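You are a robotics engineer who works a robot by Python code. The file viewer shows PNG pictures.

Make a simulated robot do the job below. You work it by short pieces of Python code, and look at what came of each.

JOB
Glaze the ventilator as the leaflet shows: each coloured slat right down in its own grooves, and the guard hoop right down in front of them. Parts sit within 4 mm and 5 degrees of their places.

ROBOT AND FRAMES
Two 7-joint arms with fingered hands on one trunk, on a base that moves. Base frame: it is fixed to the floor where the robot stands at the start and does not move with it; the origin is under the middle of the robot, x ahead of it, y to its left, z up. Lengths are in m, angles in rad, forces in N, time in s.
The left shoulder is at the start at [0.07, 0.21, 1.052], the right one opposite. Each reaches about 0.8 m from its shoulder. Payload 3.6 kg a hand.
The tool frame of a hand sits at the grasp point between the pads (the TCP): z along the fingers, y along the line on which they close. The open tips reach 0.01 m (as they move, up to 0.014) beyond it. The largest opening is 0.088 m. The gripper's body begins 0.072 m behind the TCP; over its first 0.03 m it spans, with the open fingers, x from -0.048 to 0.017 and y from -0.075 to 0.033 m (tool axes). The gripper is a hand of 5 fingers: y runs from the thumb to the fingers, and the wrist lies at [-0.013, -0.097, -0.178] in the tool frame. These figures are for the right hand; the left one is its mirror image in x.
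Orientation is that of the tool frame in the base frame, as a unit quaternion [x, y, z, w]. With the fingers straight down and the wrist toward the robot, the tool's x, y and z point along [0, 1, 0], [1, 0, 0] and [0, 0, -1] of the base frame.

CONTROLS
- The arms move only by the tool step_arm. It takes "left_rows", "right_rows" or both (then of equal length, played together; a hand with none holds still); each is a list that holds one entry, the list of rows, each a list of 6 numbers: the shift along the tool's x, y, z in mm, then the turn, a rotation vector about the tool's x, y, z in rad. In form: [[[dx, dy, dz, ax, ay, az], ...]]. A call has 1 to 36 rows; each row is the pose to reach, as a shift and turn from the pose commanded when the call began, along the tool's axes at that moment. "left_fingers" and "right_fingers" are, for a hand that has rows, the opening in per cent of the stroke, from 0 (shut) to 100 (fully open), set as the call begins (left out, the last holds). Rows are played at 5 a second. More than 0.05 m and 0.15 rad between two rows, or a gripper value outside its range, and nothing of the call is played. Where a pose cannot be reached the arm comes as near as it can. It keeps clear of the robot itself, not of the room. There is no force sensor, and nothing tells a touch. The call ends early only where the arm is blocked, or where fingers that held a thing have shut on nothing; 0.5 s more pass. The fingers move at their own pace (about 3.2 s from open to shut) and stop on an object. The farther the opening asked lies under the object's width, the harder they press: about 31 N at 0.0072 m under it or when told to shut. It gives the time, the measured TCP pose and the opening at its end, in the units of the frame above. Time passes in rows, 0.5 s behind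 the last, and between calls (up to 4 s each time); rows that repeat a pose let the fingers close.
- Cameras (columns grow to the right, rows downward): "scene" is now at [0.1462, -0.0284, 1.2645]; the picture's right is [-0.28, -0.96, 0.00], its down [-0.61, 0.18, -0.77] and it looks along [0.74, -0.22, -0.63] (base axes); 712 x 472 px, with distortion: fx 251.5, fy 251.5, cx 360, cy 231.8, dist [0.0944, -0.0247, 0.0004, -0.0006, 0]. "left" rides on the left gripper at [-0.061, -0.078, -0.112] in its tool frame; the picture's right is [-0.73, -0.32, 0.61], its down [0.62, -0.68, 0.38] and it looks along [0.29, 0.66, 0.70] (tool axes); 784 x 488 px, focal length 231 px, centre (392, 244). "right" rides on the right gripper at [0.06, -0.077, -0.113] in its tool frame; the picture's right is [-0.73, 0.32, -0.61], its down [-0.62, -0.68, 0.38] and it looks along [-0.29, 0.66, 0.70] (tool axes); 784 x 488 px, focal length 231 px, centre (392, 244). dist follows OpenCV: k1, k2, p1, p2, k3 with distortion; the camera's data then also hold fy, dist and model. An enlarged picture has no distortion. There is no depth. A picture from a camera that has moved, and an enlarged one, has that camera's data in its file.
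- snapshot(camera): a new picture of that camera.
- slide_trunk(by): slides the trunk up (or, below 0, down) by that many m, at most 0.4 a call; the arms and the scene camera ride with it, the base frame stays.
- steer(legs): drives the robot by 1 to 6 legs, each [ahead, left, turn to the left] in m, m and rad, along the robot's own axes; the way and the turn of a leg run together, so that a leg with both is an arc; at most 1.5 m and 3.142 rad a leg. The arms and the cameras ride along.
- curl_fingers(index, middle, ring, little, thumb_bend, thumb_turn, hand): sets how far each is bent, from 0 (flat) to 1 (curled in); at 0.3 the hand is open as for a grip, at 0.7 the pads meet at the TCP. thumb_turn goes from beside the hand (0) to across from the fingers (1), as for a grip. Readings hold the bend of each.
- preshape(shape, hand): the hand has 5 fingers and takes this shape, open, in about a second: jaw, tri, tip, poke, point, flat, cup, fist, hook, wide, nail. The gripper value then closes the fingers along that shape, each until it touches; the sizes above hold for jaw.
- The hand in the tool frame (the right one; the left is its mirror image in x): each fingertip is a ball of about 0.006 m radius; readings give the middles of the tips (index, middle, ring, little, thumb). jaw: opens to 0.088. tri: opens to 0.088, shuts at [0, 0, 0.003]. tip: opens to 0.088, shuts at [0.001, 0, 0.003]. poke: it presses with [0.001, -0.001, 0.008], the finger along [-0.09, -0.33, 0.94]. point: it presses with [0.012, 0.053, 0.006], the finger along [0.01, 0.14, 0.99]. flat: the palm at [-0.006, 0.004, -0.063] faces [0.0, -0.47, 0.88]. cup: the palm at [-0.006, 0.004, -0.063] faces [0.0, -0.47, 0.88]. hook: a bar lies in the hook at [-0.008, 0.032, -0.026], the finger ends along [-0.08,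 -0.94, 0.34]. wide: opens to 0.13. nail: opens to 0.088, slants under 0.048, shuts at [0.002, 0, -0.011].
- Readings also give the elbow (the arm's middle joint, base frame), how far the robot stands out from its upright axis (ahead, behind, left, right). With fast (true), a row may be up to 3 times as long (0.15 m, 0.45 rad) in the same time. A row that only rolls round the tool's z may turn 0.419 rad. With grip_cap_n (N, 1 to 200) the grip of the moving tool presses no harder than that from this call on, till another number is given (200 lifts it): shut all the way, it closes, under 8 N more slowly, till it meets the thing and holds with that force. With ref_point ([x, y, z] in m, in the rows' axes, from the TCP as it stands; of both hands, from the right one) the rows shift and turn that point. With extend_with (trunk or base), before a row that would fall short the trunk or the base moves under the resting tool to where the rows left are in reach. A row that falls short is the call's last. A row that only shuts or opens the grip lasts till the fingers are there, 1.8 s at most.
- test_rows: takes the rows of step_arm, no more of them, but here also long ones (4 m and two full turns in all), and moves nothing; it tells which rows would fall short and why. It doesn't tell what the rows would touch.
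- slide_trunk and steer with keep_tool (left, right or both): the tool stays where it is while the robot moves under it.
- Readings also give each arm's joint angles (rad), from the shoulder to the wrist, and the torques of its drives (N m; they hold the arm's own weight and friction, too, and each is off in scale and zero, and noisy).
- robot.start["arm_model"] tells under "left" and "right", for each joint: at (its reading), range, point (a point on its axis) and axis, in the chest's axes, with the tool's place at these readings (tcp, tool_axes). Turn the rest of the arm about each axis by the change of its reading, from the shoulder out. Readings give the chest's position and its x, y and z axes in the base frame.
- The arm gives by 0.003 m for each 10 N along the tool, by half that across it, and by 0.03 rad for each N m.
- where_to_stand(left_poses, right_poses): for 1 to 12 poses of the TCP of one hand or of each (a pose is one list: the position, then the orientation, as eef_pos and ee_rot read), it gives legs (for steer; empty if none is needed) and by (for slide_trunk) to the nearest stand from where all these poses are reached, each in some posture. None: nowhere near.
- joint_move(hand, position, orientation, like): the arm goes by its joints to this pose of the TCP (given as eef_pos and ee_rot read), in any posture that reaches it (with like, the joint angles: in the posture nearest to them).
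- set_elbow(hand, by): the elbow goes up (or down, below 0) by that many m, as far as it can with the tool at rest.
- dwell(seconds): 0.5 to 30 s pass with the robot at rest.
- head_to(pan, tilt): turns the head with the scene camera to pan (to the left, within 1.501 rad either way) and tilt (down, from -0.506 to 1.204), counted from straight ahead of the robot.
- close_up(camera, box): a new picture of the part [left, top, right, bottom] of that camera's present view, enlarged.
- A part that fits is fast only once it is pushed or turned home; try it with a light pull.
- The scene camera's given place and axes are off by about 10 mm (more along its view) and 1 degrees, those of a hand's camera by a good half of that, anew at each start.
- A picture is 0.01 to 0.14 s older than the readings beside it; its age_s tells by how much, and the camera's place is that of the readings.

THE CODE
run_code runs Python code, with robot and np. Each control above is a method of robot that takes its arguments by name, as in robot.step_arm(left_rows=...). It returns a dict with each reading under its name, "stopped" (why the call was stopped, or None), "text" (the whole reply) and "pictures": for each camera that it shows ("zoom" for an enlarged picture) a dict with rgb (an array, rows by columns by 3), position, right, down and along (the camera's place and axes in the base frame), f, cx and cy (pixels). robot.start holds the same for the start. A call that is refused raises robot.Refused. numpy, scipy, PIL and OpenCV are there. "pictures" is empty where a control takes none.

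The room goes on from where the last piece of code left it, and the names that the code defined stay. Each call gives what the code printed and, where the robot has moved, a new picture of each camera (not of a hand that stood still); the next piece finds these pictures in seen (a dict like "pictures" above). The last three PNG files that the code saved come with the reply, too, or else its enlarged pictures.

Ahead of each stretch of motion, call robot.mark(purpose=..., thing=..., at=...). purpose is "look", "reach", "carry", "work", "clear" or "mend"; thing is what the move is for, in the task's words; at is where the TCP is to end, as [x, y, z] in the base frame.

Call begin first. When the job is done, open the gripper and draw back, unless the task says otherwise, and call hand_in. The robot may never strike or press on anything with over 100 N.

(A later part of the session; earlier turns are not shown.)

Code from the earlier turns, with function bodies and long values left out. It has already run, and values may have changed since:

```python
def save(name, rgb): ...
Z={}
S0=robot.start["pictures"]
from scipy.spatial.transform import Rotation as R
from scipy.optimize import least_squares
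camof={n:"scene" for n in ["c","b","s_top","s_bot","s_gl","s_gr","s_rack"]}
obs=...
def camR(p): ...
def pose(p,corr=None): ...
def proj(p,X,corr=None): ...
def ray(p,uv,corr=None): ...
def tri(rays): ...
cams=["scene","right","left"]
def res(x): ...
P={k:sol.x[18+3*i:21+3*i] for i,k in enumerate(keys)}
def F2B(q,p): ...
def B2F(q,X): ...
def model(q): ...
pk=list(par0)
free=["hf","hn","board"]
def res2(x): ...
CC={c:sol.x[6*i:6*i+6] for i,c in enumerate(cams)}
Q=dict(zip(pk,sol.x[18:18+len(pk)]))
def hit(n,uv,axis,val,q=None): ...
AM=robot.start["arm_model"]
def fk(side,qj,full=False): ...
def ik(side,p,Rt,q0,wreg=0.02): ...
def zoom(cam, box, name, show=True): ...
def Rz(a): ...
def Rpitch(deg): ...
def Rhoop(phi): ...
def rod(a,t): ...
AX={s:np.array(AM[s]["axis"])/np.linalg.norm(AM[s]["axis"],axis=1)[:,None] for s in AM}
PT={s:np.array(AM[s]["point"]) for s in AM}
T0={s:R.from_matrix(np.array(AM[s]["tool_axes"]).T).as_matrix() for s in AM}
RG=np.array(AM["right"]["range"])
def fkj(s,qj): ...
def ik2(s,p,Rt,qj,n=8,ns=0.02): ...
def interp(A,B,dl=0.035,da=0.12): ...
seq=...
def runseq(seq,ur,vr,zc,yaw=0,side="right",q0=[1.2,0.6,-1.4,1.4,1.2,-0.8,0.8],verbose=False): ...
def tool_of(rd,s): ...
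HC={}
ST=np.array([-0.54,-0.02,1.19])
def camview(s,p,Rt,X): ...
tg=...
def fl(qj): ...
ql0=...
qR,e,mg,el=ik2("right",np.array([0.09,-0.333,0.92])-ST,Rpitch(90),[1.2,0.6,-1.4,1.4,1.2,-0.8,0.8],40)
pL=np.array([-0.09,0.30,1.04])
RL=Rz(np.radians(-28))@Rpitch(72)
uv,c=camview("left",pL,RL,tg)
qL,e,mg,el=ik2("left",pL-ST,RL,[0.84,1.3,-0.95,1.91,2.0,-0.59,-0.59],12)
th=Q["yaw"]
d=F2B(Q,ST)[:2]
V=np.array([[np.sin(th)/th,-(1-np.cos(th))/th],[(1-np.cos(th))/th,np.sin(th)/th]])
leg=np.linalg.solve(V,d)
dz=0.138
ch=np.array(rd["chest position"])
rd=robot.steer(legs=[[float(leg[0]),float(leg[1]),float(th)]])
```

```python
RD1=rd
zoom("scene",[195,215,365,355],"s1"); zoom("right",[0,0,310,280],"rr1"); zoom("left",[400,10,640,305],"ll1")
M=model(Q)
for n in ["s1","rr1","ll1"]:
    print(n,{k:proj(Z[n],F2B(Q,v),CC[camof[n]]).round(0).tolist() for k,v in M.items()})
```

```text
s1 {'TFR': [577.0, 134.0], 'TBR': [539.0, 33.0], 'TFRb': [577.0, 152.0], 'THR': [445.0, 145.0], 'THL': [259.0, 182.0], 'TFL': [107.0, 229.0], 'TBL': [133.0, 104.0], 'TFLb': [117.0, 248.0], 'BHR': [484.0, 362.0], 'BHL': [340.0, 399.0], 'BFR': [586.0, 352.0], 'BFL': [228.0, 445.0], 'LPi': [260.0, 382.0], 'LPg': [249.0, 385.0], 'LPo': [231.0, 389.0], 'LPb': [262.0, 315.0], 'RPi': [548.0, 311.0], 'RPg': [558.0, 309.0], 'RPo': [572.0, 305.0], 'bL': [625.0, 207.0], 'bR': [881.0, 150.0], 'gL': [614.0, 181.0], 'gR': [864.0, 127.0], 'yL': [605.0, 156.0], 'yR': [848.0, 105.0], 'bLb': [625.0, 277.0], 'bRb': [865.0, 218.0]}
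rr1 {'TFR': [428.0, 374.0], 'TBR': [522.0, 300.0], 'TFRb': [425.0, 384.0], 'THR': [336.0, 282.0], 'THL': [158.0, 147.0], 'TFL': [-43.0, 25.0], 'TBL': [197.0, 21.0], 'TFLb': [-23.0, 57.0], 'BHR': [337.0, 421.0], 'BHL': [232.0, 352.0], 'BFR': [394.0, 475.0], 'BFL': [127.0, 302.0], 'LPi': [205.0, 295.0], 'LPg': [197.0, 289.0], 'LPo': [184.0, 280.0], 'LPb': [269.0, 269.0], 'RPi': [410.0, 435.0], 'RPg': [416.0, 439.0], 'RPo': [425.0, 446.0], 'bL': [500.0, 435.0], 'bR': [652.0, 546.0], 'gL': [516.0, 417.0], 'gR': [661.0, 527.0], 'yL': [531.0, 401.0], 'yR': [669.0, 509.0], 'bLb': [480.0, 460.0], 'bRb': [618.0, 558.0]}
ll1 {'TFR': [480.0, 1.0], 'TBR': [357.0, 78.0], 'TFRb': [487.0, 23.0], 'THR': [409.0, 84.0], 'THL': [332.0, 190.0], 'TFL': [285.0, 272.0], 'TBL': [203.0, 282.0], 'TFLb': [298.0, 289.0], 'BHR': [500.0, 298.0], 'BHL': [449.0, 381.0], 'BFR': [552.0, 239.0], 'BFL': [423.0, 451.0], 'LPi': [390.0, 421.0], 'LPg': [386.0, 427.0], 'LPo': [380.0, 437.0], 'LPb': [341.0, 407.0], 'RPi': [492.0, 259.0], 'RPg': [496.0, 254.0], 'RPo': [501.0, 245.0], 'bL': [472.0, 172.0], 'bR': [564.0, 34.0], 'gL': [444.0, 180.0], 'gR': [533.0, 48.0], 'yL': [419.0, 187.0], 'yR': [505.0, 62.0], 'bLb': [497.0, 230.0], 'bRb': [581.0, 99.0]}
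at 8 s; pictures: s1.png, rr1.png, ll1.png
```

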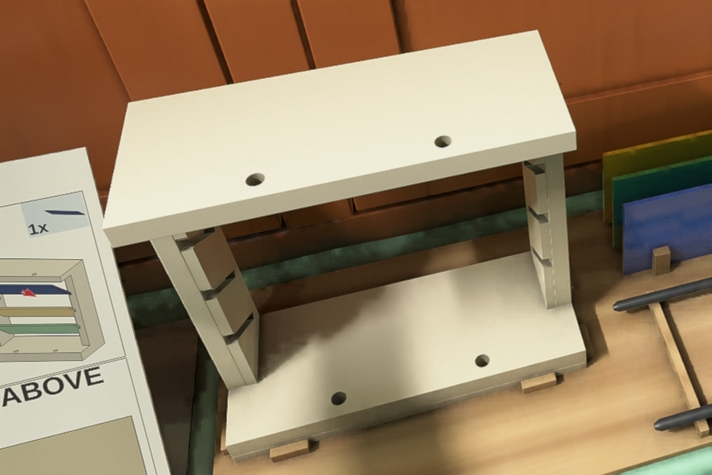

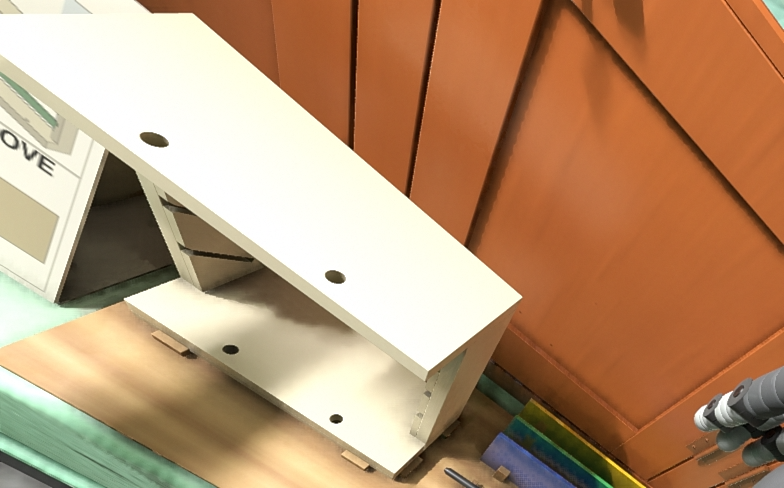

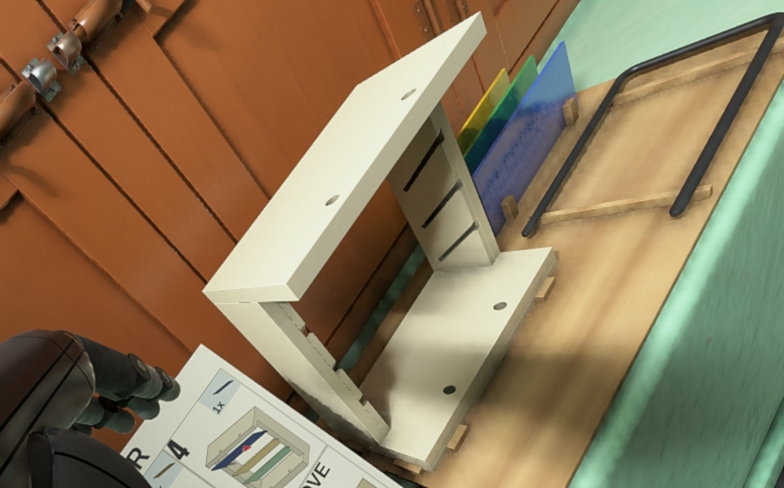

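```python
new={"s1":{"TFR":(576,131),"TBR":(538,30),"TFRb":(577,150),"THR":(443,142),"THL":(255,179.5),"TFL":(102,228),"TBL":(128,102),"TFLb":(113,247),"BHR":(482,361),"BHL":(338.5,398.5),"BFR":(586,350),"BFL":(225,446),"LPi":(258,383),"LPo":(228,389),"LPb":(259,314),"RPi":(546,308),"RPo":(571,303),"bL":(623,203),"gL":(612,177),"yL":(603,152),"bLb":(623,275),"hf":(613,307),"hn":(654,426)},
"rr1":{"TFR":(428,372),"TBR":(522,298),"TFRb":(425,382),"THR":(335,276.5),"THL":(154,139.5),"TBL":(192,13),"BHR":(336,419),"BHL":(230.5,349.5),"BFR":(394,474),"BFL":(124,298),"LPi":(203,291),"RPi":(410,433),"RPo":(425,444),"bL":(499,433),"gL":(516,415),"yL":(531,398)},
"ll1":{"TFR":(479,12),"TBR":(357,87),"TFRb":(487,33),"THR":(408,94.5),"THL":(332,200),"TFL":(286,285),"TBL":(202,291),"TFLb":(298,300),"BHR":(500,306),"BHL":(449,390),"BFR":(551,247),"BFL":(423,461),"LPi":(390,429),"LPo":(380,446),"RPi":(492,266),"RPo":(501,252),"bR":(563,41),"gR":(532,55),"yR":(504,68),"hf":(525,237),"hn":(673,217),"RPb":(435,271)}}
for n,o in new.items():
    for k,uv in o.items(): obs.setdefault(k,{})[n]=uv
model0=model
def model(q):
    M=model0(q); M["RPb"]=np.array((q["D"],-q["vi"],q["zb"])); return M
stand={n:0 for n in camof}; stand.update(s1=1,rr1=1,ll1=1)
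epoch=dict(stand)
def bundle(verbose=True):
    global CC,Q,Q0,VC,FR
    used=sorted({(epoch[n],camof[n]) for o in obs.values() for n in o}); nv=len(used)
    def unpack(x):
        C={c:x[6*i:6*i+6] for i,c in enumerate(cams)}; i=18; q=dict(zip(pk,x[i:i+len(pk)])); i+=len(pk)
        q0=dict(q); q0["x0"]+=x[i];q0["y0"]+=x[i+1];q0["yaw"]+=x[i+2]; od=x[i:i+3]; i+=3
        fr=x[i:i+3*len(free)].reshape(-1,3); i+=3*len(free)
        return C,q,q0,od,fr,{u:x[i+6*j:i+6*j+6] for j,u in enumerate(used)}
    def f(x):
        C,q,q0,od,fr,V=unpack(x); M=model(q); out=[]
        for k,o in obs.items():
            Xf=M[k] if k in M else fr[free.index(k)]; w=1.6 if k[0] in "bgyh" else 0.7
            for n,uv in o.items(): out+=list((proj(Z[n],F2B(q if stand[n] else q0,Xf),C[camof[n]]+V[(epoch[n],camof[n])])-uv)/w)
        for c in cams:
            s=1 if c=="scene" else 0.55
            out+=list(C[c][:3]/(np.array([.006,.006,.01])*s))+list(C[c][3:]/(0.011*s))
        for v in V.values(): out+=list(v[:3]/0.0008)+list(v[3:]/0.002)
        return np.array(out+list(od/[.005,.006,.008]))
    x0=np.concatenate([CC[c] for c in cams]+[[Q[k] for k in pk],np.zeros(3)]+[B2F(Q,P[k]) for k in free]+[np.zeros(6*nv)])
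    s=least_squares(f,x0,x_scale=0.01); CC,Q,Q0,od,fr,VC=unpack(s.x); FR=dict(zip(free,fr))
    sd=np.sqrt(np.diag(np.linalg.inv(s.jac.T@s.jac)))
    if verbose:
        print("rms",np.sqrt(np.mean(s.fun**2)),np.abs(s.fun).max(),"odo",od); print(CC); print(VC); print(FR)
        print({k:(round(float(Q[k]),4),round(float(sd[18+i]),4)) for i,k in enumerate(pk)})
bundle()
zoom("left",[495,70,595,185],"l_gr1"); zoom("right",[265,215,395,330],"r_rack1"); zoom("scene",[345,235,445,305],"s_rack1")
```

```text
rms 0.7661616300913199 3.795988679262337 odo [ 0.005   0.0028 -0.0034]
{'scene': array([ 0.0064,  0.0082, -0.0127,  0.0078,  0.0079,  0.005 ]), 'right': array([-0.0024,  0.0002,  0.0002,  0.0013, -0.0082, -0.0041]), 'left': array([-0.0023, -0.007 ,  0.0006,  0.0012,  0.0026,  0.0046])}
{(0, 'left'): array([ 0.    , -0.0003,  0.0004, -0.0005, -0.0004,  0.001 ]), (0, 'right'): array([ 0.0001, -0.0002, -0.0004,  0.0006, -0.0002,  0.0011]), (0, 'scene'): array([ 0.0003,  0.0002, -0.0004,  0.0008, -0.0009, -0.0004]), (1, 'left'): array([-0.0001, -0.0001, -0.0004,  0.0006,  0.0007, -0.0005]), (1, 'right'): array([-0.0002,  0.0002,  0.0004, -0.0005, -0.0007, -0.0016]), (1, 'scene'): array([-0.0001, -0.    ,  0.0003, -0.0006,  0.0012,  0.0006])}
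{'hf': array([ 0.0423, -0.1849,  0.7211]), 'hn': array([-0.0776, -0.1846,  0.721 ]), 'board': array([-0.0948, -0.514 ,  0.7035])}
{'x0': (0.7245, 0.0021), 'y0': (0.1318, 0.0021), 'yaw': (-0.1506, 0.0033), 'W': (0.1474, 0.0006), 'D': (0.1194, 0.0005), 'zt': (0.9942, 0.0025), 'tt': (0.0174, 0.0002), 'zb': (0.7329, 0.0028), 'hu': (0.0154, 0.0002), 'hv': (0.0598, 0.0003), 'pu': (0.05, 0.0003), 'vi': (0.1246, 0.0005), 'vg': (0.1336, 0.0006), 'su': (0.0883, 0.0009), 'sv': (-0.3397, 0.0015), 'sL': (0.1311, 0.0006), 'sp': (0.0341, 0.0004), 'sz': (0.8046, 0.0028), 'sz0': (0.7063, 0.0031), 'syaw': (-0.0014, 0.0022)}
at 8 s; pictures: l_gr1.png, r_rack1.png, s_rack1.png
```

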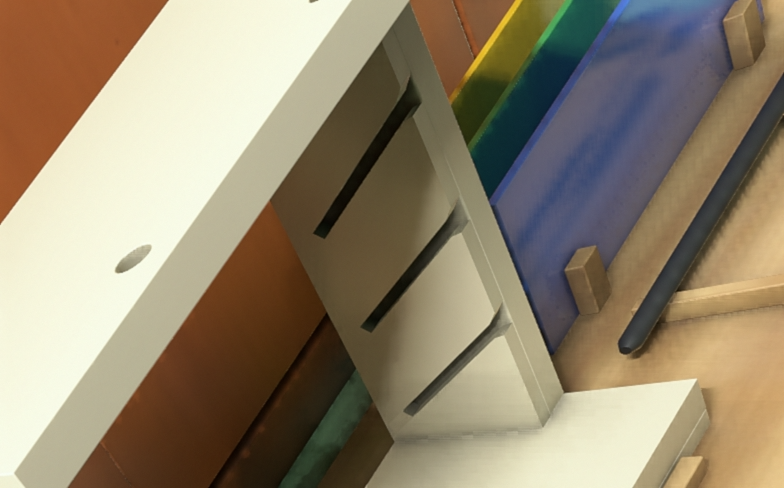

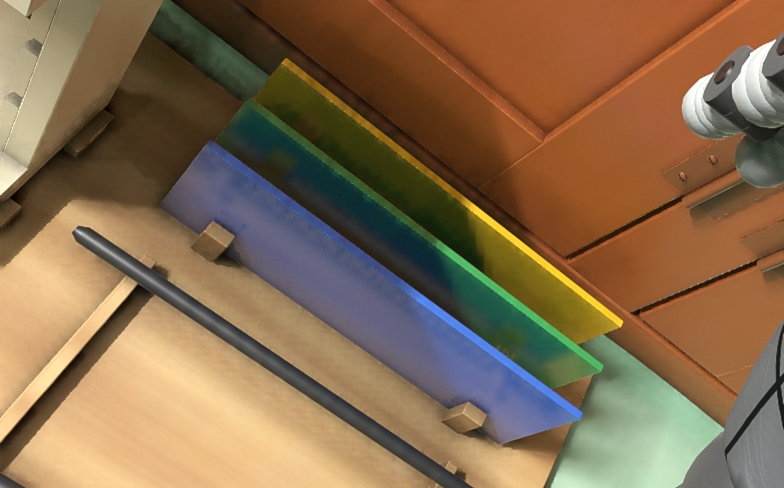

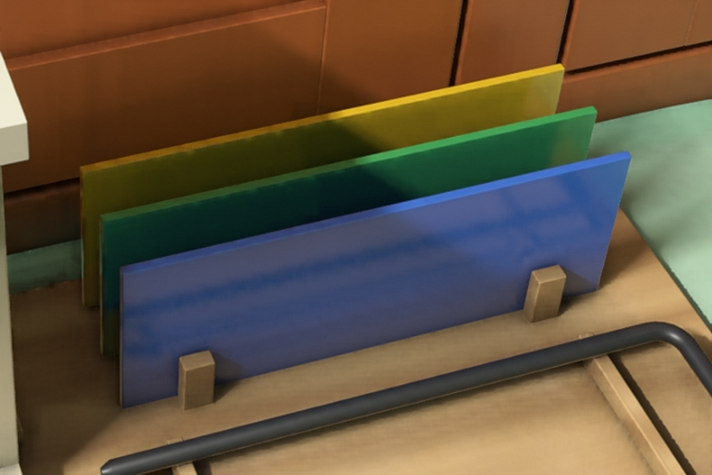

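```python
def addobs(new,ep):
    for n,o in new.items():
        stand[n]=1; epoch[n]=ep
        for k,uv in o.items(): obs.setdefault(k,{})[n]=uv
addobs({"r_rack1":{"bL":(208,143),"bR":(581,416),"gL":(249,101),"gR":(602,369),"yL":(285,62),"yR":(621,325),"bLb":(160,205),"bRb":(501,445),"hf":(74,232)},
"s_rack1":{"bL":(121,269),"bR":(629,154),"gL":(101,216),"gR":(595,109),"yL":(81,168),"yR":(563,66),"bLb":(123,407),"bRb":(598,289),"hf":(101,470)},
"l_gr1":{"RPi":(543,427),"RPg":(552,413),"RPo":(565,393),"RPb":(395,440),"BFR":(696,379),"THL":(133,259)}},1)
bundle()
def hit(n,uv,axis,val,corr=None):
    if corr is None: corr=CC[camof[n]]+VC.get((epoch.get(n),camof[n]),0)
    q=Q if stand.get(n,1) else Q0
    c,d=ray(Z[n],uv,corr); a=B2F(q,c); b=B2F(q,c+d)-a; t=(val-a[axis])/b[axis]; return a+t*b
for uv in [(313,233),(324,238),(361,327),(371,332),(404,411),(413,416),(400,94),(410,78),(412,113),(449,216),(457,201),(460,233),(494,319),(502,305),(504,334)]: print(uv,hit("l_gr1",uv,1,-Q["vi"]))
for uv in [(261,42),(277,46),(521,253),(537,236),(272,3),(514,5)]: print(uv,hit("r_gl",uv,1,Q["vi"]))
def toB(p,Rt): return F2B(Q,p),Rz(Q["yaw"])@Rt
def toF(p,Rt): return B2F(Q,p),Rz(-Q["yaw"])@Rt
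CMD={}
def rows_for(poses,side="right"):
    p0,R0=CMD[side]
    return [[float(x) for x in np.concatenate([R0.T@(p-p0)*1000,R.from_matrix(R0.T@Rt).as_rotvec()])] for p,Rt in poses]
def report(rd,side="right"):
    p,Rt=tool_of(rd,side); pf,Rf=toF(p,Rt)
    print("t",rd["time"],"stopped",rd["stopped"],"F",pf,"err mm",(Rz(-Q["yaw"])@(p-CMD[side][0])*1000).round(1),"rot err",Rz(-Q["yaw"])@R.from_matrix(Rt@CMD[side][1].T).as_rotvec(),"w",rd[side+"_gripper_width"])
    print(" q",rd[side+"_joint angles"],"tau",rd[side+"_joint torques"],"chest",rd["chest position"]); print(" tips",rd[side+"_fingertips"],rd[side+"_bend"])
def play(posesF,side="right",**kw):
    global rd
    B=[toB(*x) for x in posesF]; rows=rows_for(B,side)
    if "fingers" in kw: kw[side+"_fingers"]=kw.pop("fingers")
    rd=robot.step_arm(**{side+"_rows":[rows]},**kw); CMD[side]=B[-1]; report(rd,side)
    extra=[l for l in rd["text"].split("\n") if not l.startswith(("left_","right_","time","trunk","robot x","stands","chest","head"))]
    if extra: print(extra)
    return rd
def cur(side="right"): return toF(*CMD[side])
def line(A,B,n,ease=False):
    (p0,R0),(p1,R1)=A,B; p0=np.array(p0,float);p1=np.array(p1,float); rv=R.from_matrix(R1@R0.T).as_rotvec()
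    ts=np.arange(1,n+1)/n
    if ease: ts=np.sin(ts*np.pi/2)
    return [(p0+(p1-p0)*t,R.from_rotvec(rv*t).as_matrix()@R0) for t in ts]
ug=Q["su"]+Q["sp"]
robot.mark(purpose="reach",thing="green slat",at=F2B(Q,[ug,Q["sv"],Q["sz"]-0.012]).tolist())
pB,RB=toB(np.array([0.07,-0.34,0.95]),Rpitch(90))
qR,e,mg,el=ik2("right",np.array([0.07,-0.34,0.95])-ST,Rpitch(90),[1.2,0.8,-1.4,1.4,1.0,-0.8,0.8],10); print(qR)
rd=robot.joint_move(hand="right",position=pB.tolist(),orientation=R.from_matrix(RB).as_quat().tolist(),like=qR.tolist()); CMD["right"]=(pB,RB); report(rd)
assert rd["stopped"] is None
play(line(cur(),([ug,Q["sv"]+0.002,0.83],Rpitch(90)),11,True),fingers=22);
```

```text
rms 0.7708664280881344 3.933642923691098 odo [ 0.005   0.0029 -0.0032]
{'scene': array([ 0.0064,  0.008 , -0.0128,  0.0075,  0.0083,  0.0053]), 'right': array([-0.0024,  0.0004,  0.0004,  0.0015, -0.0082, -0.0038]), 'left': array([-0.0024, -0.0072,  0.0006,  0.0012,  0.0028,  0.0051])}
{(0, 'left'): array([ 0.    , -0.0004,  0.0005, -0.0005, -0.0001,  0.001 ]), (0, 'right'): array([ 0.0001, -0.0002, -0.0006,  0.0004, -0.0003,  0.0012]), (0, 'scene'): array([ 0.0003,  0.0002, -0.0004,  0.0008, -0.0012, -0.0004]), (1, 'left'): array([-0.0002, -0.0001, -0.0005,  0.0006,  0.0004, -0.0005]), (1, 'right'): array([-0.0002,  0.0002,  0.0006, -0.0003, -0.0006, -0.0016]), (1, 'scene'): array([-0.0002, -0.    ,  0.0003, -0.0005,  0.0015,  0.0006])}
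{'hf': array([ 0.0417, -0.185 ,  0.7221]), 'hn': array([-0.0776, -0.1846,  0.7208]), 'board': array([-0.095 , -0.5139,  0.7037])}
{'x0': (0.7246, 0.0021), 'y0': (0.1315, 0.0021), 'yaw': (-0.1515, 0.0032), 'W': (0.1474, 0.0006), 'D': (0.1193, 0.0005), 'zt': (0.9942, 0.0025), 'tt': (0.0174, 0.0002), 'zb': (0.733, 0.0028), 'hu': (0.0153, 0.0002), 'hv': (0.0598, 0.0003), 'pu': (0.0498, 0.0003), 'vi': (0.1247, 0.0005), 'vg': (0.1337, 0.0006), 'su': (0.0881, 0.0007), 'sv': (-0.3396, 0.0015), 'sL': (0.1309, 0.0006), 'sp': (0.034, 0.0003), 'sz': (0.8046, 0.0027), 'sz0': (0.7066, 0.003), 'syaw': (-0.0007, 0.0015)}
(313, 233) [ 0.108  -0.1247  0.8696]
(324, 238) [ 0.1044 -0.1247  0.8654]
(361, 327) [ 0.1077 -0.1247  0.8114]
(371, 332) [ 0.1043 -0.1247  0.8073]
(404, 411) [ 0.1074 -0.1247  0.7535]
(413, 416) [ 0.1043 -0.1247  0.7493]
(400, 94) [ 0.0507 -0.1247  0.9187]
(410, 78) [ 0.0453 -0.1247  0.9234]
(412, 113) [ 0.0494 -0.1247  0.9093]
(449, 216) [ 0.0515 -0.1247  0.8594]
(457, 201) [ 0.0465 -0.1247  0.8654]
(460, 233) [ 0.0501 -0.1247  0.85  ]
(494, 319) [ 0.0509 -0.1247  0.802 ]
(502, 305) [ 0.0457 -0.1247  0.8088]
(504, 334) [ 0.0495 -0.1247  0.7927]
(261, 42) [0.0498 0.1247 0.7922]
(277, 46) [0.0529 0.1247 0.7917]
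(521, 253) [0.1043 0.1247 0.7489]
(537, 236) [0.1084 0.1247 0.7535]
(272, 3) [0.0528 0.1247 0.8004]
(514, 5) [0.104  0.1247 0.807 ]
[ 1.3943  1.0221 -1.5226  1.5587  1.0874 -0.9335  0.6882]
t 11.9 stopped None F [ 0.0697 -0.3396  0.9516] err mm [-0.3  0.4  1.6] rot err [-0.0015  0.0013  0.0014] w 0.0879
 q [1.421, 1.014, -1.543, 1.55, 1.096, -0.934, 0.695] tau [12.88, 0.99, 6.74, 0.72, -0.27, 0.37, -0.05] chest [0.182, 0.1901, 1.1867]
 tips [[0.0048, 0.0487, 0.0026], [-0.0088, 0.0499, 0.0026], [-0.0236, 0.0499, -0.0006], [-0.0357, 0.047, -0.0162], [0.0003, -0.05, 0.0012]] [0.3, 0.3, 0.3, 0.3, 0.3, 0.97]
t 14.3 stopped None F [ 0.1219 -0.3363  0.8297] err mm [-0.3  1.3 -0.3] rot err [-0.0015  0.0013  0.0014] w 0.0192
 q [1.215, 0.742, -1.543, 1.072, 1.101, -0.67, 0.553] tau [14.78, 1.38, 5.55, 0.53, -0.22, 0.51, -0.05] chest [0.1823, 0.1903, 1.1867]
 tips [[0.0053, 0.0143, 0.0026], [-0.0082, 0.016, 0.0025], [-0.0226, 0.0162, -0.0002], [-0.0361, 0.018, -0.0103], [0.0001, -0.016, 0.0028]] [0.62, 0.61, 0.61, 0.61, 0.61, 1.0]
["right joints allow a turn about the tool's z of: [1.396, -0.175]"]
at 14 s; pictures: scene, right
```

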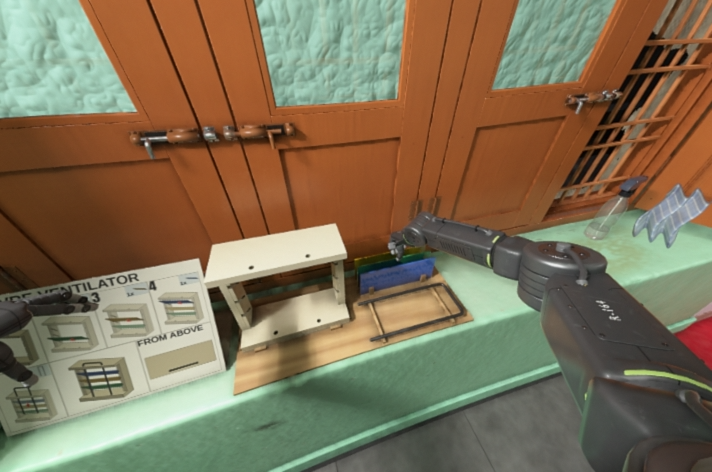

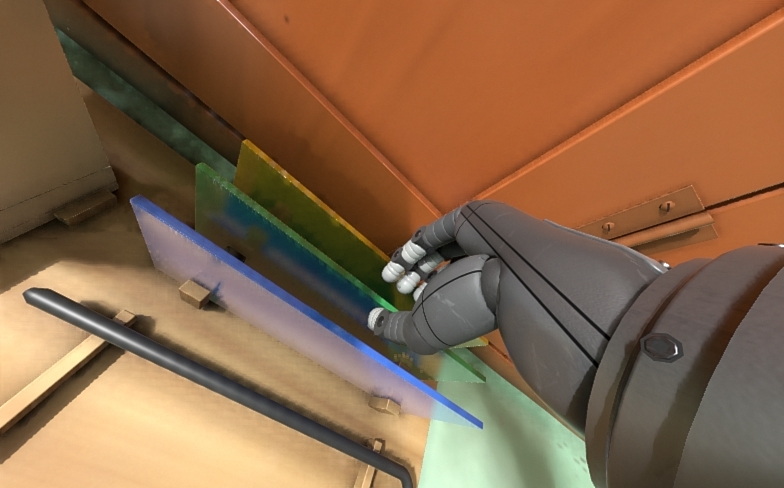

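```python
zoom("right",[120,130,500,440],"r2a"); zoom("right",[350,190,520,360],"r2b"); zoom("left",[545,0,635,75],"l2a")
M=model(Q)
print({k:proj(Z["r2a"],F2B(Q,v),CC["right"]).round(0).tolist() for k,v in M.items() if k[0] in "bgy"})
p,Rt=tool_of(rd,"right"); tips=p+np.array(rd["right_fingertips"])@Rt.T
print(proj(Z["r2b"],tips,CC["right"]).round(0).tolist(), proj(Z["l2a"],tips,CC["left"]).round(0).tolist())
print(Z["l2a"]["position"],Z["ll1"]["position"],Z["l2a"]["along"],Z["ll1"]["along"])
```

```text
{'bL': [121.0, 115.0], 'bR': [673.0, 475.0], 'gL': [223.0, 60.0], 'gR': [676.0, 401.0], 'yL': [295.0, 22.0], 'yR': [679.0, 341.0], 'bLb': [150.0, 223.0], 'bRb': [543.0, 452.0]}
[[280.0, 227.0], [323.0, 255.0], [372.0, 285.0], [441.0, 301.0], [251.0, 352.0]] [[248.0, 505.0], [261.0, 481.0], [277.0, 446.0], [280.0, 396.0], [355.0, 454.0]]
[0.5489 0.4554 1.1239] [0.5479 0.4545 1.124 ] [ 0.8468 -0.2644 -0.4616] [ 0.8476 -0.2641 -0.4603]
at 14 s; pictures: r2a.png, r2b.png, l2a.png
```

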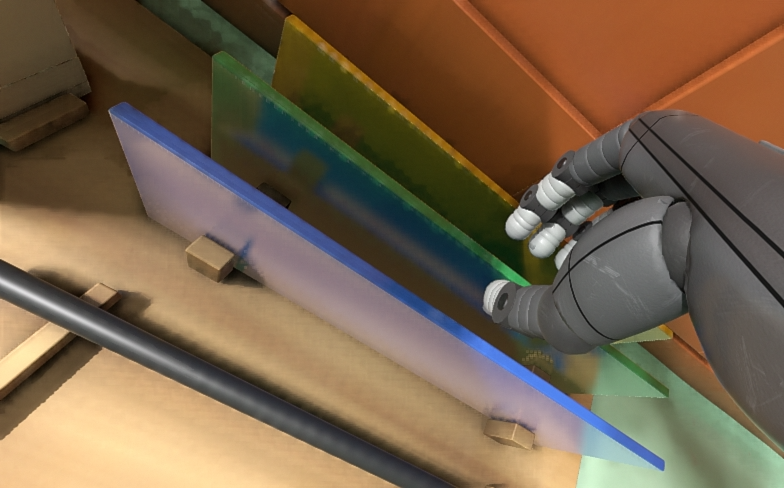

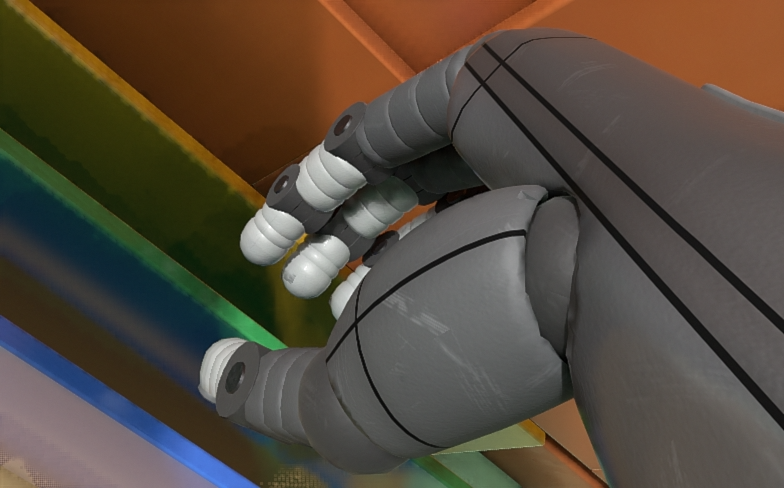

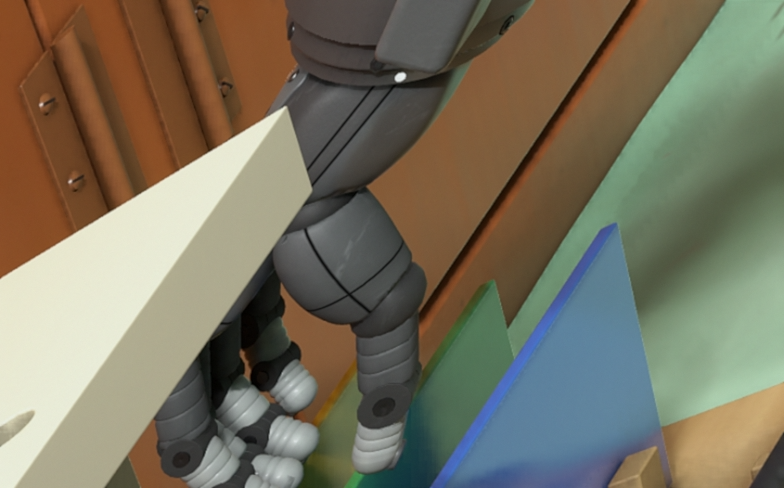

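```python
RD2=rd
zoom("left",[560,45,610,100],"l2b"); zoom("scene",[365,215,440,275],"s2b"); zoom("right",[355,250,440,340],"r2c")
for n in ["l2b","s2b","r2c"]: print(n,Z[n]["f"],proj(Z[n],tips,CC[camof[n]]).round(0).tolist())
```

```text
l2b 2050.1 [[240.0, 290.0], [257.0, 256.0], [279.0, 209.0], [284.0, 141.0], [386.0, 221.0]]
s2b 1993.6 [[274.0, 288.0], [302.0, 278.0], [334.0, 267.0], [364.0, 240.0], [314.0, 334.0]]
r2c 1252.8 [[384.0, 103.0], [465.0, 156.0], [557.0, 213.0], [689.0, 242.0], [329.0, 340.0]]
at 14 s; pictures: l2b.png, s2b.png, r2c.png
```

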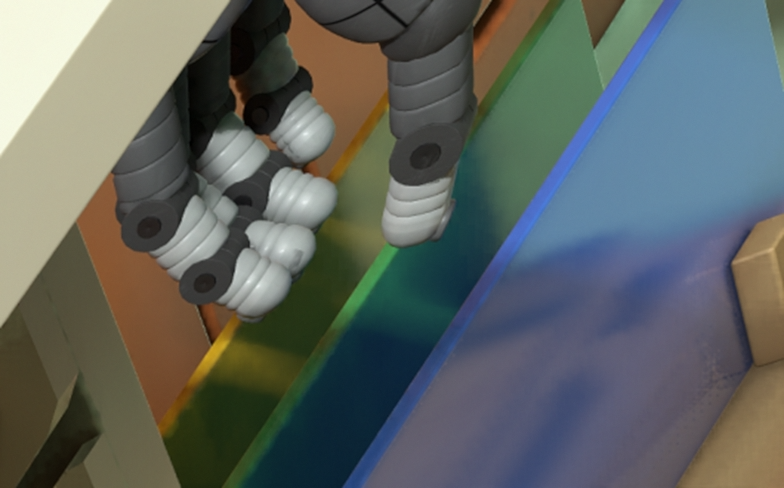

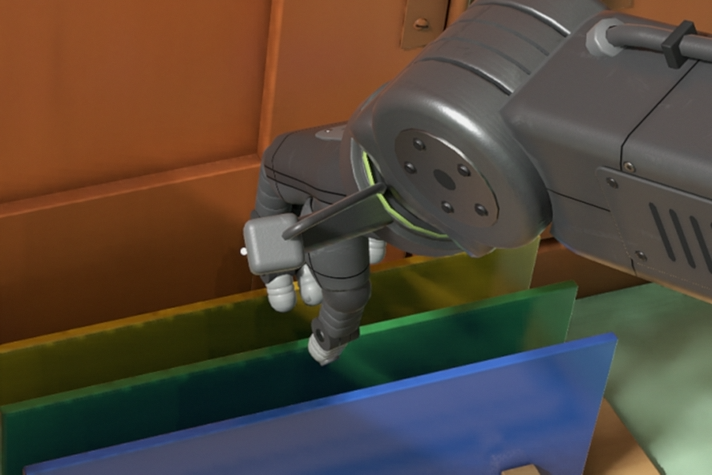

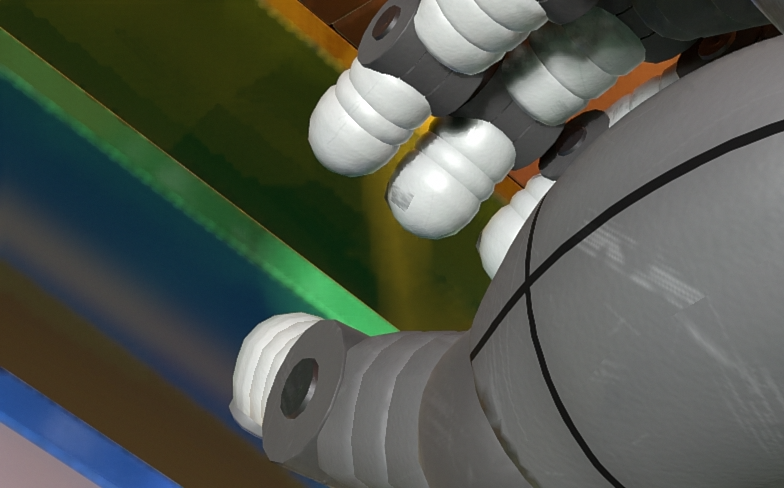

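```python
KNOWN=[]
for n,o in {"r2c":{0:(354,131),1:(433,192),2:(524,243),4:(282,382)},"l2b":{0:(263,292),1:(290,250),2:(310,203),3:(308,138),4:(410,222)},"s2b":{0:(282,299),1:(311,292),4:(322,349)}}.items():
    stand[n]=1;epoch[n]=2
    for i,uv in o.items(): KNOWN.append((n,tips[i].copy(),uv,{"r2c":8,"l2b":5,"s2b":3}[n]))
p,Rt=tool_of(robot.start,"right"); t0=p+np.array(robot.start["right_fingertips"])@Rt.T
for i,uv in {0:(184,317),1:(212,315),4:(317,423)}.items(): KNOWN.append(("s_rh",t0[i],uv,3)); print(proj(Z["s_rh"],t0[i],CC["scene"]),uv)
p,Rt=tool_of(robot.start,"left"); t0=p+np.array(robot.start["left_fingertips"])@Rt.T
for i,uv in {0:(471,299),1:(430,305),4:(398,408)}.items(): KNOWN.append(("s_lh",t0[i],uv,3)); print(proj(Z["s_lh"],t0[i],CC["scene"]),uv)
addobs({"r2a":{"bL":(116,105),"bR":(664,465),"gL":(218,53),"gR":(668,394),"yL":(289,17),"yR":(672,336),"bLb":(148,216)},
"l2a":{"TFR":(287,106),"TFRb":(312,188),"gR":(490,283),"bR":(610,225)},"s2b":{"gR":(575,284),"bR":(615,336),"gL":(1,409)}},2)
def bundle(verbose=True):
    global CC,Q,Q0,VC,FR
    used=sorted({(epoch[n],camof[n]) for o in obs.values() for n in o}|{(epoch[k[0]],camof[k[0]]) for k in KNOWN}); nv=len(used)
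    def unpack(x):
        C={c:x[6*i:6*i+6] for i,c in enumerate(cams)}; i=18; q=dict(zip(pk,x[i:i+len(pk)])); i+=len(pk)
        q0=dict(q); q0["x0"]+=x[i];q0["y0"]+=x[i+1];q0["yaw"]+=x[i+2]; od=x[i:i+3]; i+=3
        fr=x[i:i+3*len(free)].reshape(-1,3); i+=3*len(free)
        return C,q,q0,od,fr,{u:x[i+6*j:i+6*j+6] for j,u in enumerate(used)}
    byimg={}
    for k,o in obs.items():
        for n,uv in o.items(): byimg.setdefault(n,[]).append((k,uv,1.8 if k[0] in "bgyh" else 0.8))
    def f(x):
        C,q,q0,od,fr,V=unpack(x); M=model(q); M.update(zip(free,fr)); out=[]
        for n,L in byimg.items():
            out+=list(((proj(Z[n],F2B(q if stand[n] else q0,np.array([M[l[0]] for l in L])),C[camof[n]]+V[(epoch[n],camof[n])])-np.array([l[1] for l in L]))/np.array([l[2] for l in L])[:,None]).ravel())
        for n,X,uv,w in KNOWN: out+=list((proj(Z[n],X,C[camof[n]]+(V[(epoch[n],camof[n])] if camof[n]!="right" else 0))-uv)/w)
        for c in cams:
            s=1 if c=="scene" else 0.55
            out+=list(C[c][:3]/(np.array([.006,.006,.01])*s))+list(C[c][3:]/(0.011*s))
        for v in V.values(): out+=list(v[:3]/0.001)+list(v[3:]/0.002)
        return np.array(out+list(od/[.005,.006,.008]))
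    x0=np.concatenate([CC[c] for c in cams]+[[Q[k] for k in pk],np.zeros(3)]+[FR[k] for k in free]+[np.zeros(6*nv)])
    s=least_squares(f,x0,x_scale=0.01); CC,Q,Q0,od,fr,VC=unpack(s.x); FR=dict(zip(free,fr))
    sd=np.sqrt(np.diag(np.linalg.inv(s.jac.T@s.jac)))
    if verbose:
        print("rms",np.sqrt(np.mean(s.fun**2)),np.abs(s.fun).max(),"odo",od); print(CC)
        for k,v in VC.items(): print(k,v)
        print(FR); print({k:(round(float(Q[k]),4),round(float(sd[18+i]),4)) for i,k in enumerate(pk)})
        print([(n,(proj(Z[n],X,CC[camof[n]]+(VC[(epoch[n],camof[n])] if camof[n]!="right" else 0))-uv).round(0).tolist()) for n,X,uv,w in KNOWN])
bundle(); report(rd); print(cur())
```

```text
[184.1201 304.4196] (184, 317)
[209.2829 299.5284] (212, 315)
[313.8426 407.2541] (317, 423)
[462.9251 283.3899] (471, 299)
[423.7404 289.6565] (430, 305)
[388.6318 386.7849] (398, 408)
rms 0.6764607057490102 3.415066679160077 odo [ 0.0041  0.003  -0.0043]
{'scene': array([ 0.0067,  0.0023, -0.0139,  0.0068,  0.0038,  0.0013]), 'right': array([ 0.0021, -0.0034, -0.0003,  0.0049, -0.01  , -0.0082]), 'left': array([-0.0057, -0.0092, -0.0011, -0.0028, -0.0002,  0.0018])}
(0, 'left') [ 0.     -0.0014  0.0005  0.0003  0.0005  0.0003]
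(0, 'right') [ 0.     -0.0001 -0.0005  0.     -0.0006  0.0015]
(0, 'scene') [ 0.0007  0.0001 -0.0005  0.0004 -0.0005 -0.0001]
(1, 'left') [-0.0006  0.0003 -0.0005 -0.0003 -0.0004 -0.0001]
(1, 'right') [-0.001  -0.0006  0.0006  0.0009 -0.0013 -0.0016]
(1, 'scene') [-0.0005  0.      0.0005 -0.0003  0.0006  0.0004]
(2, 'left') [ 0.0001  0.0003 -0.0001 -0.0003 -0.0001  0.0001]
(2, 'right') [ 0.0009  0.0005 -0.0004 -0.0004  0.0007 -0.0007]
(2, 'scene') [-0.0001 -0.     -0.0001  0.0001  0.     -0.0003]
{'hf': array([ 0.0418, -0.1854,  0.7251]), 'hn': array([-0.0777, -0.185 ,  0.724 ]), 'board': array([-0.095 , -0.5153,  0.7065])}
{'x0': (0.7278, 0.0008), 'y0': (0.1332, 0.0007), 'yaw': (-0.1447, 0.002), 'W': (0.1477, 0.0003), 'D': (0.1195, 0.0003), 'zt': (0.9981, 0.0006), 'tt': (0.0173, 0.0001), 'zb': (0.7362, 0.0009), 'hu': (0.0153, 0.0002), 'hv': (0.0599, 0.0002), 'pu': (0.0499, 0.0002), 'vi': (0.125, 0.0003), 'vg': (0.134, 0.0003), 'su': (0.0888, 0.0005), 'sv': (-0.3405, 0.0006), 'sL': (0.1313, 0.0003), 'sp': (0.0339, 0.0002), 'sz': (0.8074, 0.0008), 'sz0': (0.7091, 0.0011), 'syaw': (-0.0011, 0.0015)}
[('r2c', [-4.0, 6.0]), ('r2c', [-2.0, -3.0]), ('r2c', [-0.0, 3.0]), ('r2c', [7.0, -6.0]), ('l2b', [4.0, -3.0]), ('l2b', [-5.0, 5.0]), ('l2b', [-3.0, 5.0]), ('l2b', [4.0, 2.0]), ('l2b', [4.0, -2.0]), ('s2b', [-1.0, 2.0]), ('s2b', [-2.0, -0.0]), ('s2b', [-1.0, -1.0]), ('s_rh', [3.0, 1.0]), ('s_rh', [0.0, -2.0]), ('s_rh', [-1.0, -0.0]), ('s_lh', [-0.0, -1.0]), ('s_lh', [2.0, -1.0]), ('s_lh', [-1.0, -3.0])]
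t 14.3 stopped None F [ 0.1167 -0.3394  0.8297] err mm [-0.2  1.3 -0.3] rot err [-0.0015  0.0013  0.0014] w 0.0192
 q [1.215, 0.742, -1.543, 1.072, 1.101, -0.67, 0.553] tau [14.78, 1.38, 5.55, 0.53, -0.22, 0.51, -0.05] chest [0.1823, 0.1903, 1.1867]
 tips [[0.0053, 0.0143, 0.0026], [-0.0082, 0.016, 0.0025], [-0.0226, 0.0162, -0.0002], [-0.0361, 0.018, -0.0103], [0.0001, -0.016, 0.0028]] [0.62, 0.61, 0.61, 0.61, 0.61, 1.0]
(array([ 0.1169, -0.3407,  0.83  ]), array([[ 0.0068,  1.    ,  0.    ],
       [ 1.    , -0.0068, -0.    ],
       [ 0.    ,  0.    , -1.    ]]))
at 14 s; pictures: none, as the robot has not moved
```

```python
ug=Q["su"]+Q["sp"]; vg_=Q["sv"]+0.002
g1=([ug,vg_,0.82],Rpitch(90)); g2=([ug,vg_,Q["sz"]-0.009],Rpitch(90))
robot.mark(purpose="reach",thing="green slat",at=F2B(Q,g2[0]).tolist())
play(line(cur(),g1,2)+line(g1,g2,4,True),fingers=17)
assert rd["stopped"] is None
play([cur()],fingers=0)
zoom("right",[120,110,520,440],"r3a"); zoom("left",[560,55,615,115],"l3b")
```

```text
t 16.0 stopped None F [ 0.1228 -0.3385  0.7992] err mm [ 0.  -0.   0.8] rot err [-0.      0.      0.0018] w 0.0155
 q [1.173, 0.66, -1.564, 0.925, 1.152, -0.586, 0.483] tau [14.74, 0.7, 5.03, 0.76, -0.05, 0.72, -0.1] chest [0.181, 0.1912, 1.1889]
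 tips [[0.0048, 0.0127, 0.0027], [-0.0088, 0.013, 0.0027], [-0.023, 0.014, 0.0006], [-0.0365, 0.0164, -0.0093], [-0.0001, -0.0142, 0.0012]] [0.63, 0.65, 0.63, 0.63, 0.62, 1.0]
["right joints allow a turn about the tool's z of: [1.222, 0.0]"]
t 17.3 stopped None F [ 0.1229 -0.338   0.7978] err mm [ 0.1  0.5 -0.6] rot err [-0.0015  0.0013  0.0103] w 0.0
 q [1.173, 0.661, -1.564, 0.923, 1.161, -0.585, 0.468] tau [15.91, 1.91, 5.19, 0.6, 0.18, 0.39, 0.14] chest [0.1818, 0.191, 1.1872]
 tips [[0.0055, 0.0032, 0.0031], [-0.0074, 0.0037, 0.0019], [-0.0229, 0.0039, 0.0016], [-0.0367, 0.0035, -0.009], [0.0011, -0.0083, 0.0017]] [0.71, 0.71, 0.71, 0.71, 0.68, 1.0]
["right joints allow a turn about the tool's z of: [1.222, 0.0]"]
at 17 s; pictures: scene, right, r3a.png, l3b.png
```

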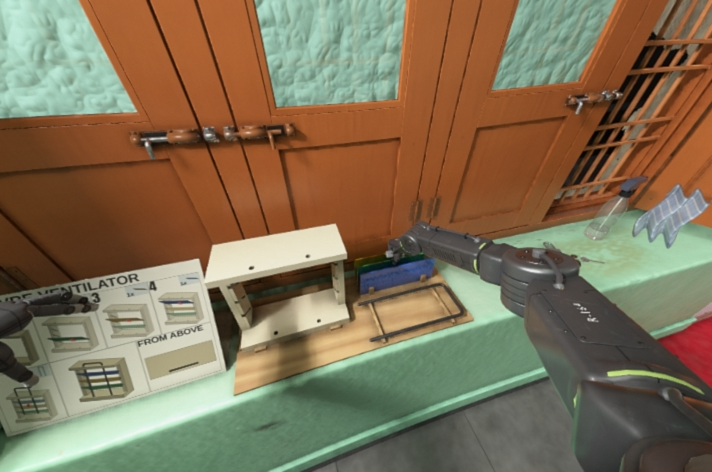

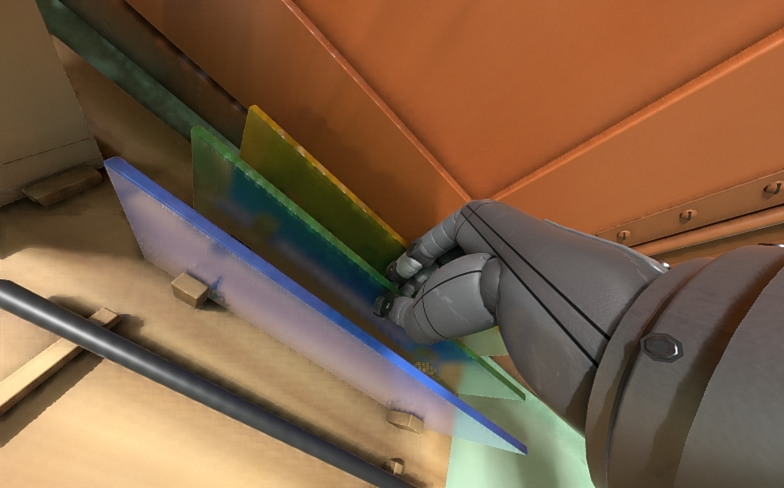

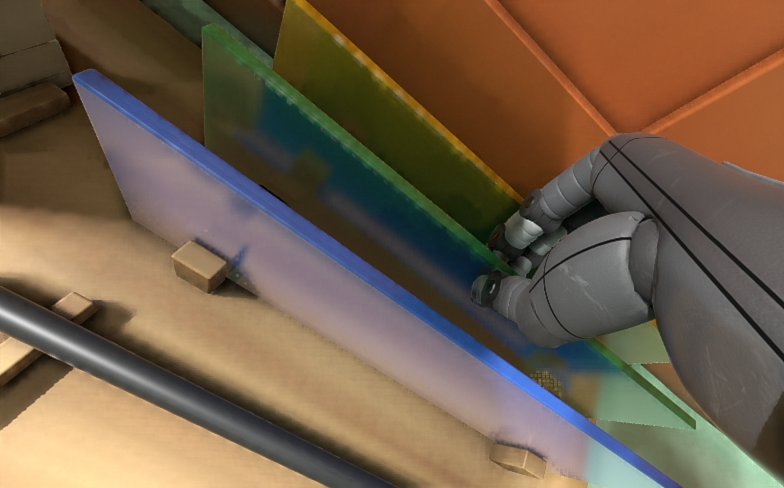

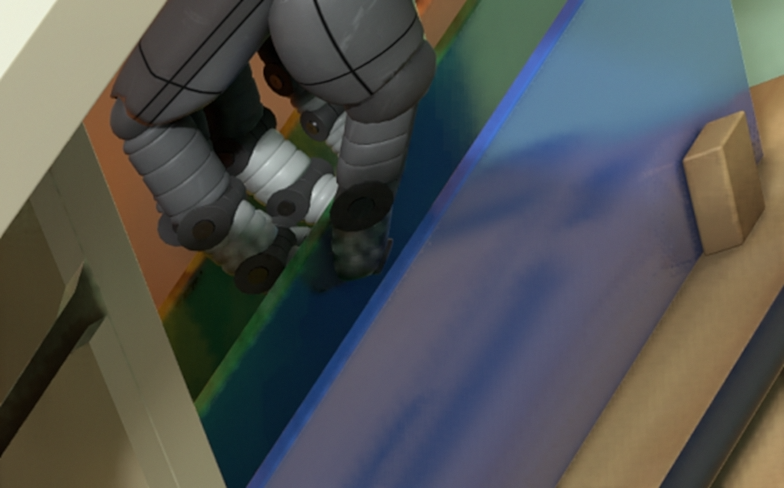

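```python
robot.mark(purpose="carry",thing="green slat",at=F2B(Q,[0.04,0,0.81]).tolist())
p0,R0=cur()
play([(p0+[0,0,h],R0) for h in (0.006,0.015,0.027,0.042,0.062,0.085,0.105,0.116)])
zoom("right",[150,90,560,440],"r4a"); zoom("scene",[340,190,460,300],"s4a")
```

```text
t 19.5 stopped None F [ 0.1219 -0.3383  0.9143] err mm [-0.9  0.1 -0.1] rot err [-0.0002  0.0028  0.0003] w 0.0
 q [1.375, 0.806, -1.548, 1.196, 1.169, -0.827, 0.538] tau [17.05, 0.33, 7.32, 0.67, -0.18, 0.67, -0.06] chest [0.1807, 0.1899, 1.1865]
 tips [[0.0048, 0.0044, 0.0033], [-0.0072, 0.0027, 0.0037], [-0.0225, 0.0007, -0.0009], [-0.0347, -0.0009, -0.0112], [0.0027, -0.0055, 0.001]] [0.69, 0.71, 0.72, 0.73, 0.68, 1.0]
["right joints allow a turn about the tool's z of: [1.396, -0.873]"]
at 19 s; pictures: scene, right, r4a.png, s4a.png
```

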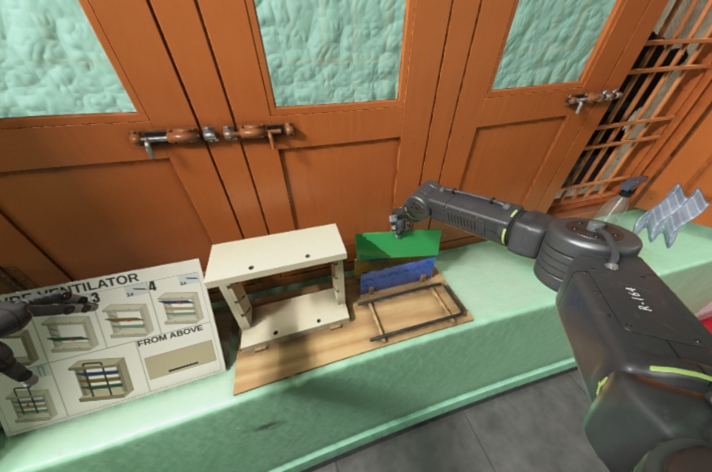

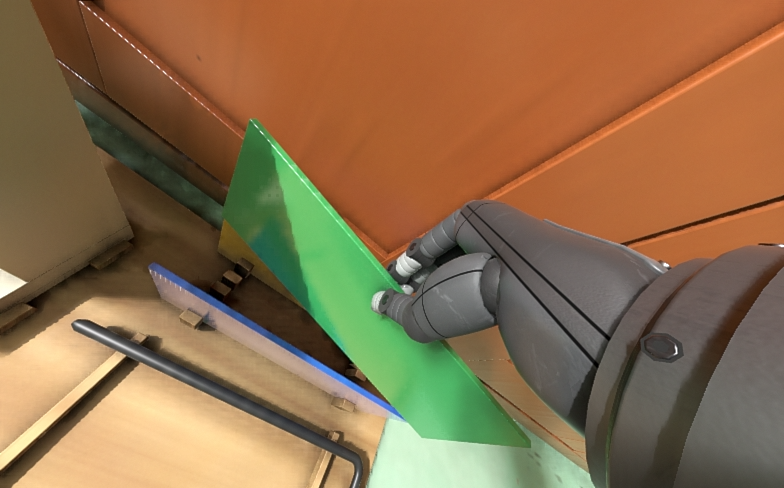

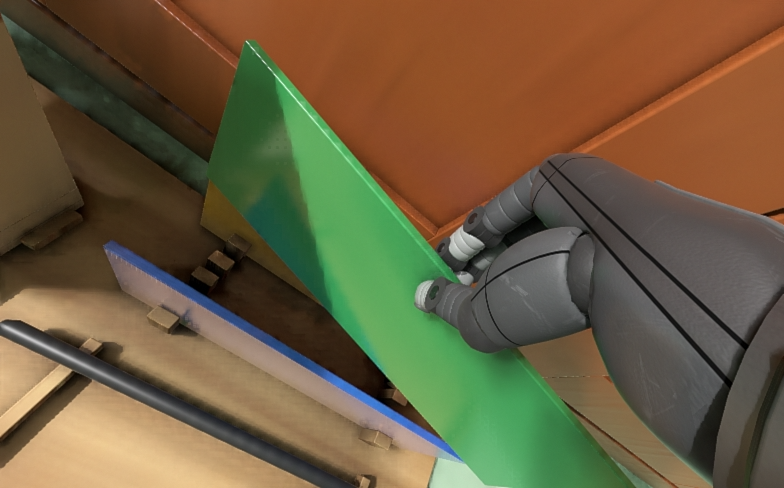

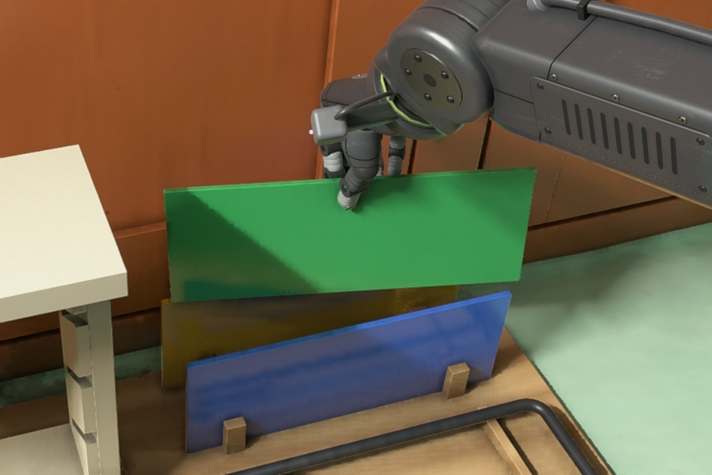

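```python
SL,SH,STH=0.1313,0.0983,0.004
def scorner(k):  # e.g. "LT-" left/top/thumb face
    return np.array([SL*(1 if k[0]=="L" else -1),{"-":-STH/2,"+":STH/2,"0":0}[k[2]],-SH if k[1]=="T" else 0])
def fit_slat(ob,init,corrs=None,verbose=True):
    p0,R0=init
    def f(x):
        Rs=R0@R.from_rotvec(x[3:]).as_matrix(); ps=p0+x[:3]; out=[]
        for n,o in ob.items():
            c=(corrs or {}).get(camof[n],CC[camof[n]])
            for k,uv in o.items(): out+=list(proj(Z[n],ps+Rs@scorner(k),c)-uv)
        return np.array(out)
    s=least_squares(f,np.zeros(6),x_scale=0.01)
    if verbose: print("res",s.fun.round(1))
    return p0+s.x[:3],R0@R.from_rotvec(s.x[3:]).as_matrix()
def inv(T): return -T[1].T@T[0],T[1].T
def mul(A,B): return np.asarray(A[0])+A[1]@np.asarray(B[0]),A[1]@B[1]
def show(n,T): print(n,(np.asarray(T[0])*1000).round(1),np.degrees(R.from_matrix(T[1]).as_rotvec()).round(2))
Z["r4"]=seen["right"];camof["r4"]="right"
TB=tool_of(rd,"right")
SB=fit_slat({"s4a":{"LT-":(164,191),"RT-":(536,170),"LB-":(171,303),"RB-":(520,280)},"r4a":{"LT-":(246,42),"LB-":(208,178),"RB-":(486,484)},"r4":{"RT-":(527,447)}},mul(TB,(np.array([0,0,0.089]),np.eye(3))))
G=mul(inv(TB),SB); show("slat in tool",G); print(toF(*SB))
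for uv in [(313,233),(324,238),(361,327),(371,332),(404,411),(413,416),(412,113),(460,233),(504,334)]: print(uv,hit("l_gr1",uv,1,-Q["vi"]))
for uv in [(261,42),(277,46),(521,253),(537,236),(272,3),(514,5)]: print(uv,hit("r_gl",uv,1,Q["vi"]))
for uv in [(285,120),(299,126),(383,147),(385,160),(302,142),(299,147),(345,231),(356,236),(430,245),(432,257),(357,250),(355,254),(396,331),(405,334),(473,336),(474,347),(409,347),(405,351)]: print(uv,hit("s_gl",uv,1,Q["vi"]))
```

```text
res [-0.2  1.4  0.1 -0.   1.6 -2.3  0.8  0.1 -0.7  1.7 -0.5 -2.9 -1.3  0.9  1.3 -1.5]
slat in tool [ -3.4 -10.   88.6] [ 6.32 -2.39 15.35]
(array([ 0.1117, -0.3417,  0.8257]), array([[ 0.2614,  0.9581, -0.117 ],
       [ 0.9635, -0.2662, -0.0268],
       [-0.0568, -0.1058, -0.9928]]))
(313, 233) [ 0.1083 -0.125   0.8731]
(324, 238) [ 0.1046 -0.125   0.8689]
(361, 327) [ 0.108  -0.125   0.8148]
(371, 332) [ 0.1046 -0.125   0.8106]
(404, 411) [ 0.1076 -0.125   0.7567]
(413, 416) [ 0.1045 -0.125   0.7525]
(412, 113) [ 0.0495 -0.125   0.9129]
(460, 233) [ 0.0502 -0.125   0.8534]
(504, 334) [ 0.0496 -0.125   0.7961]
(261, 42) [0.0499 0.125  0.7955]
(277, 46) [0.053 0.125 0.795]
(521, 253) [0.1045 0.125  0.7521]
(537, 236) [0.1086 0.125  0.7567]
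(272, 3) [0.0529 0.125  0.8037]
(514, 5) [0.1042 0.125  0.8103]
(285, 120) [0.0491 0.125  0.9247]
(299, 126) [0.056  0.125  0.9174]
(383, 147) [0.1076 0.125  0.8736]
(385, 160) [0.1044 0.125  0.8683]
(302, 142) [0.0526 0.125  0.9114]
(299, 147) [0.049  0.125  0.9111]
(345, 231) [0.0505 0.125  0.8653]
(356, 236) [0.0561 0.125  0.8584]
(430, 245) [0.1076 0.125  0.8156]
(432, 257) [0.1045 0.125  0.8104]
(357, 250) [0.0519 0.125  0.8536]
(355, 254) [0.0492 0.125  0.8533]
(396, 331) [0.0498 0.125  0.8073]
(405, 334) [0.055  0.125  0.8011]
(473, 336) [0.1069 0.125  0.7568]
(474, 347) [0.1033 0.125  0.7523]
(409, 347) [0.0531 0.125  0.7945]
(405, 351) [0.0488 0.125  0.7956]
at 19 s; pictures: none, as the robot has not moved
```

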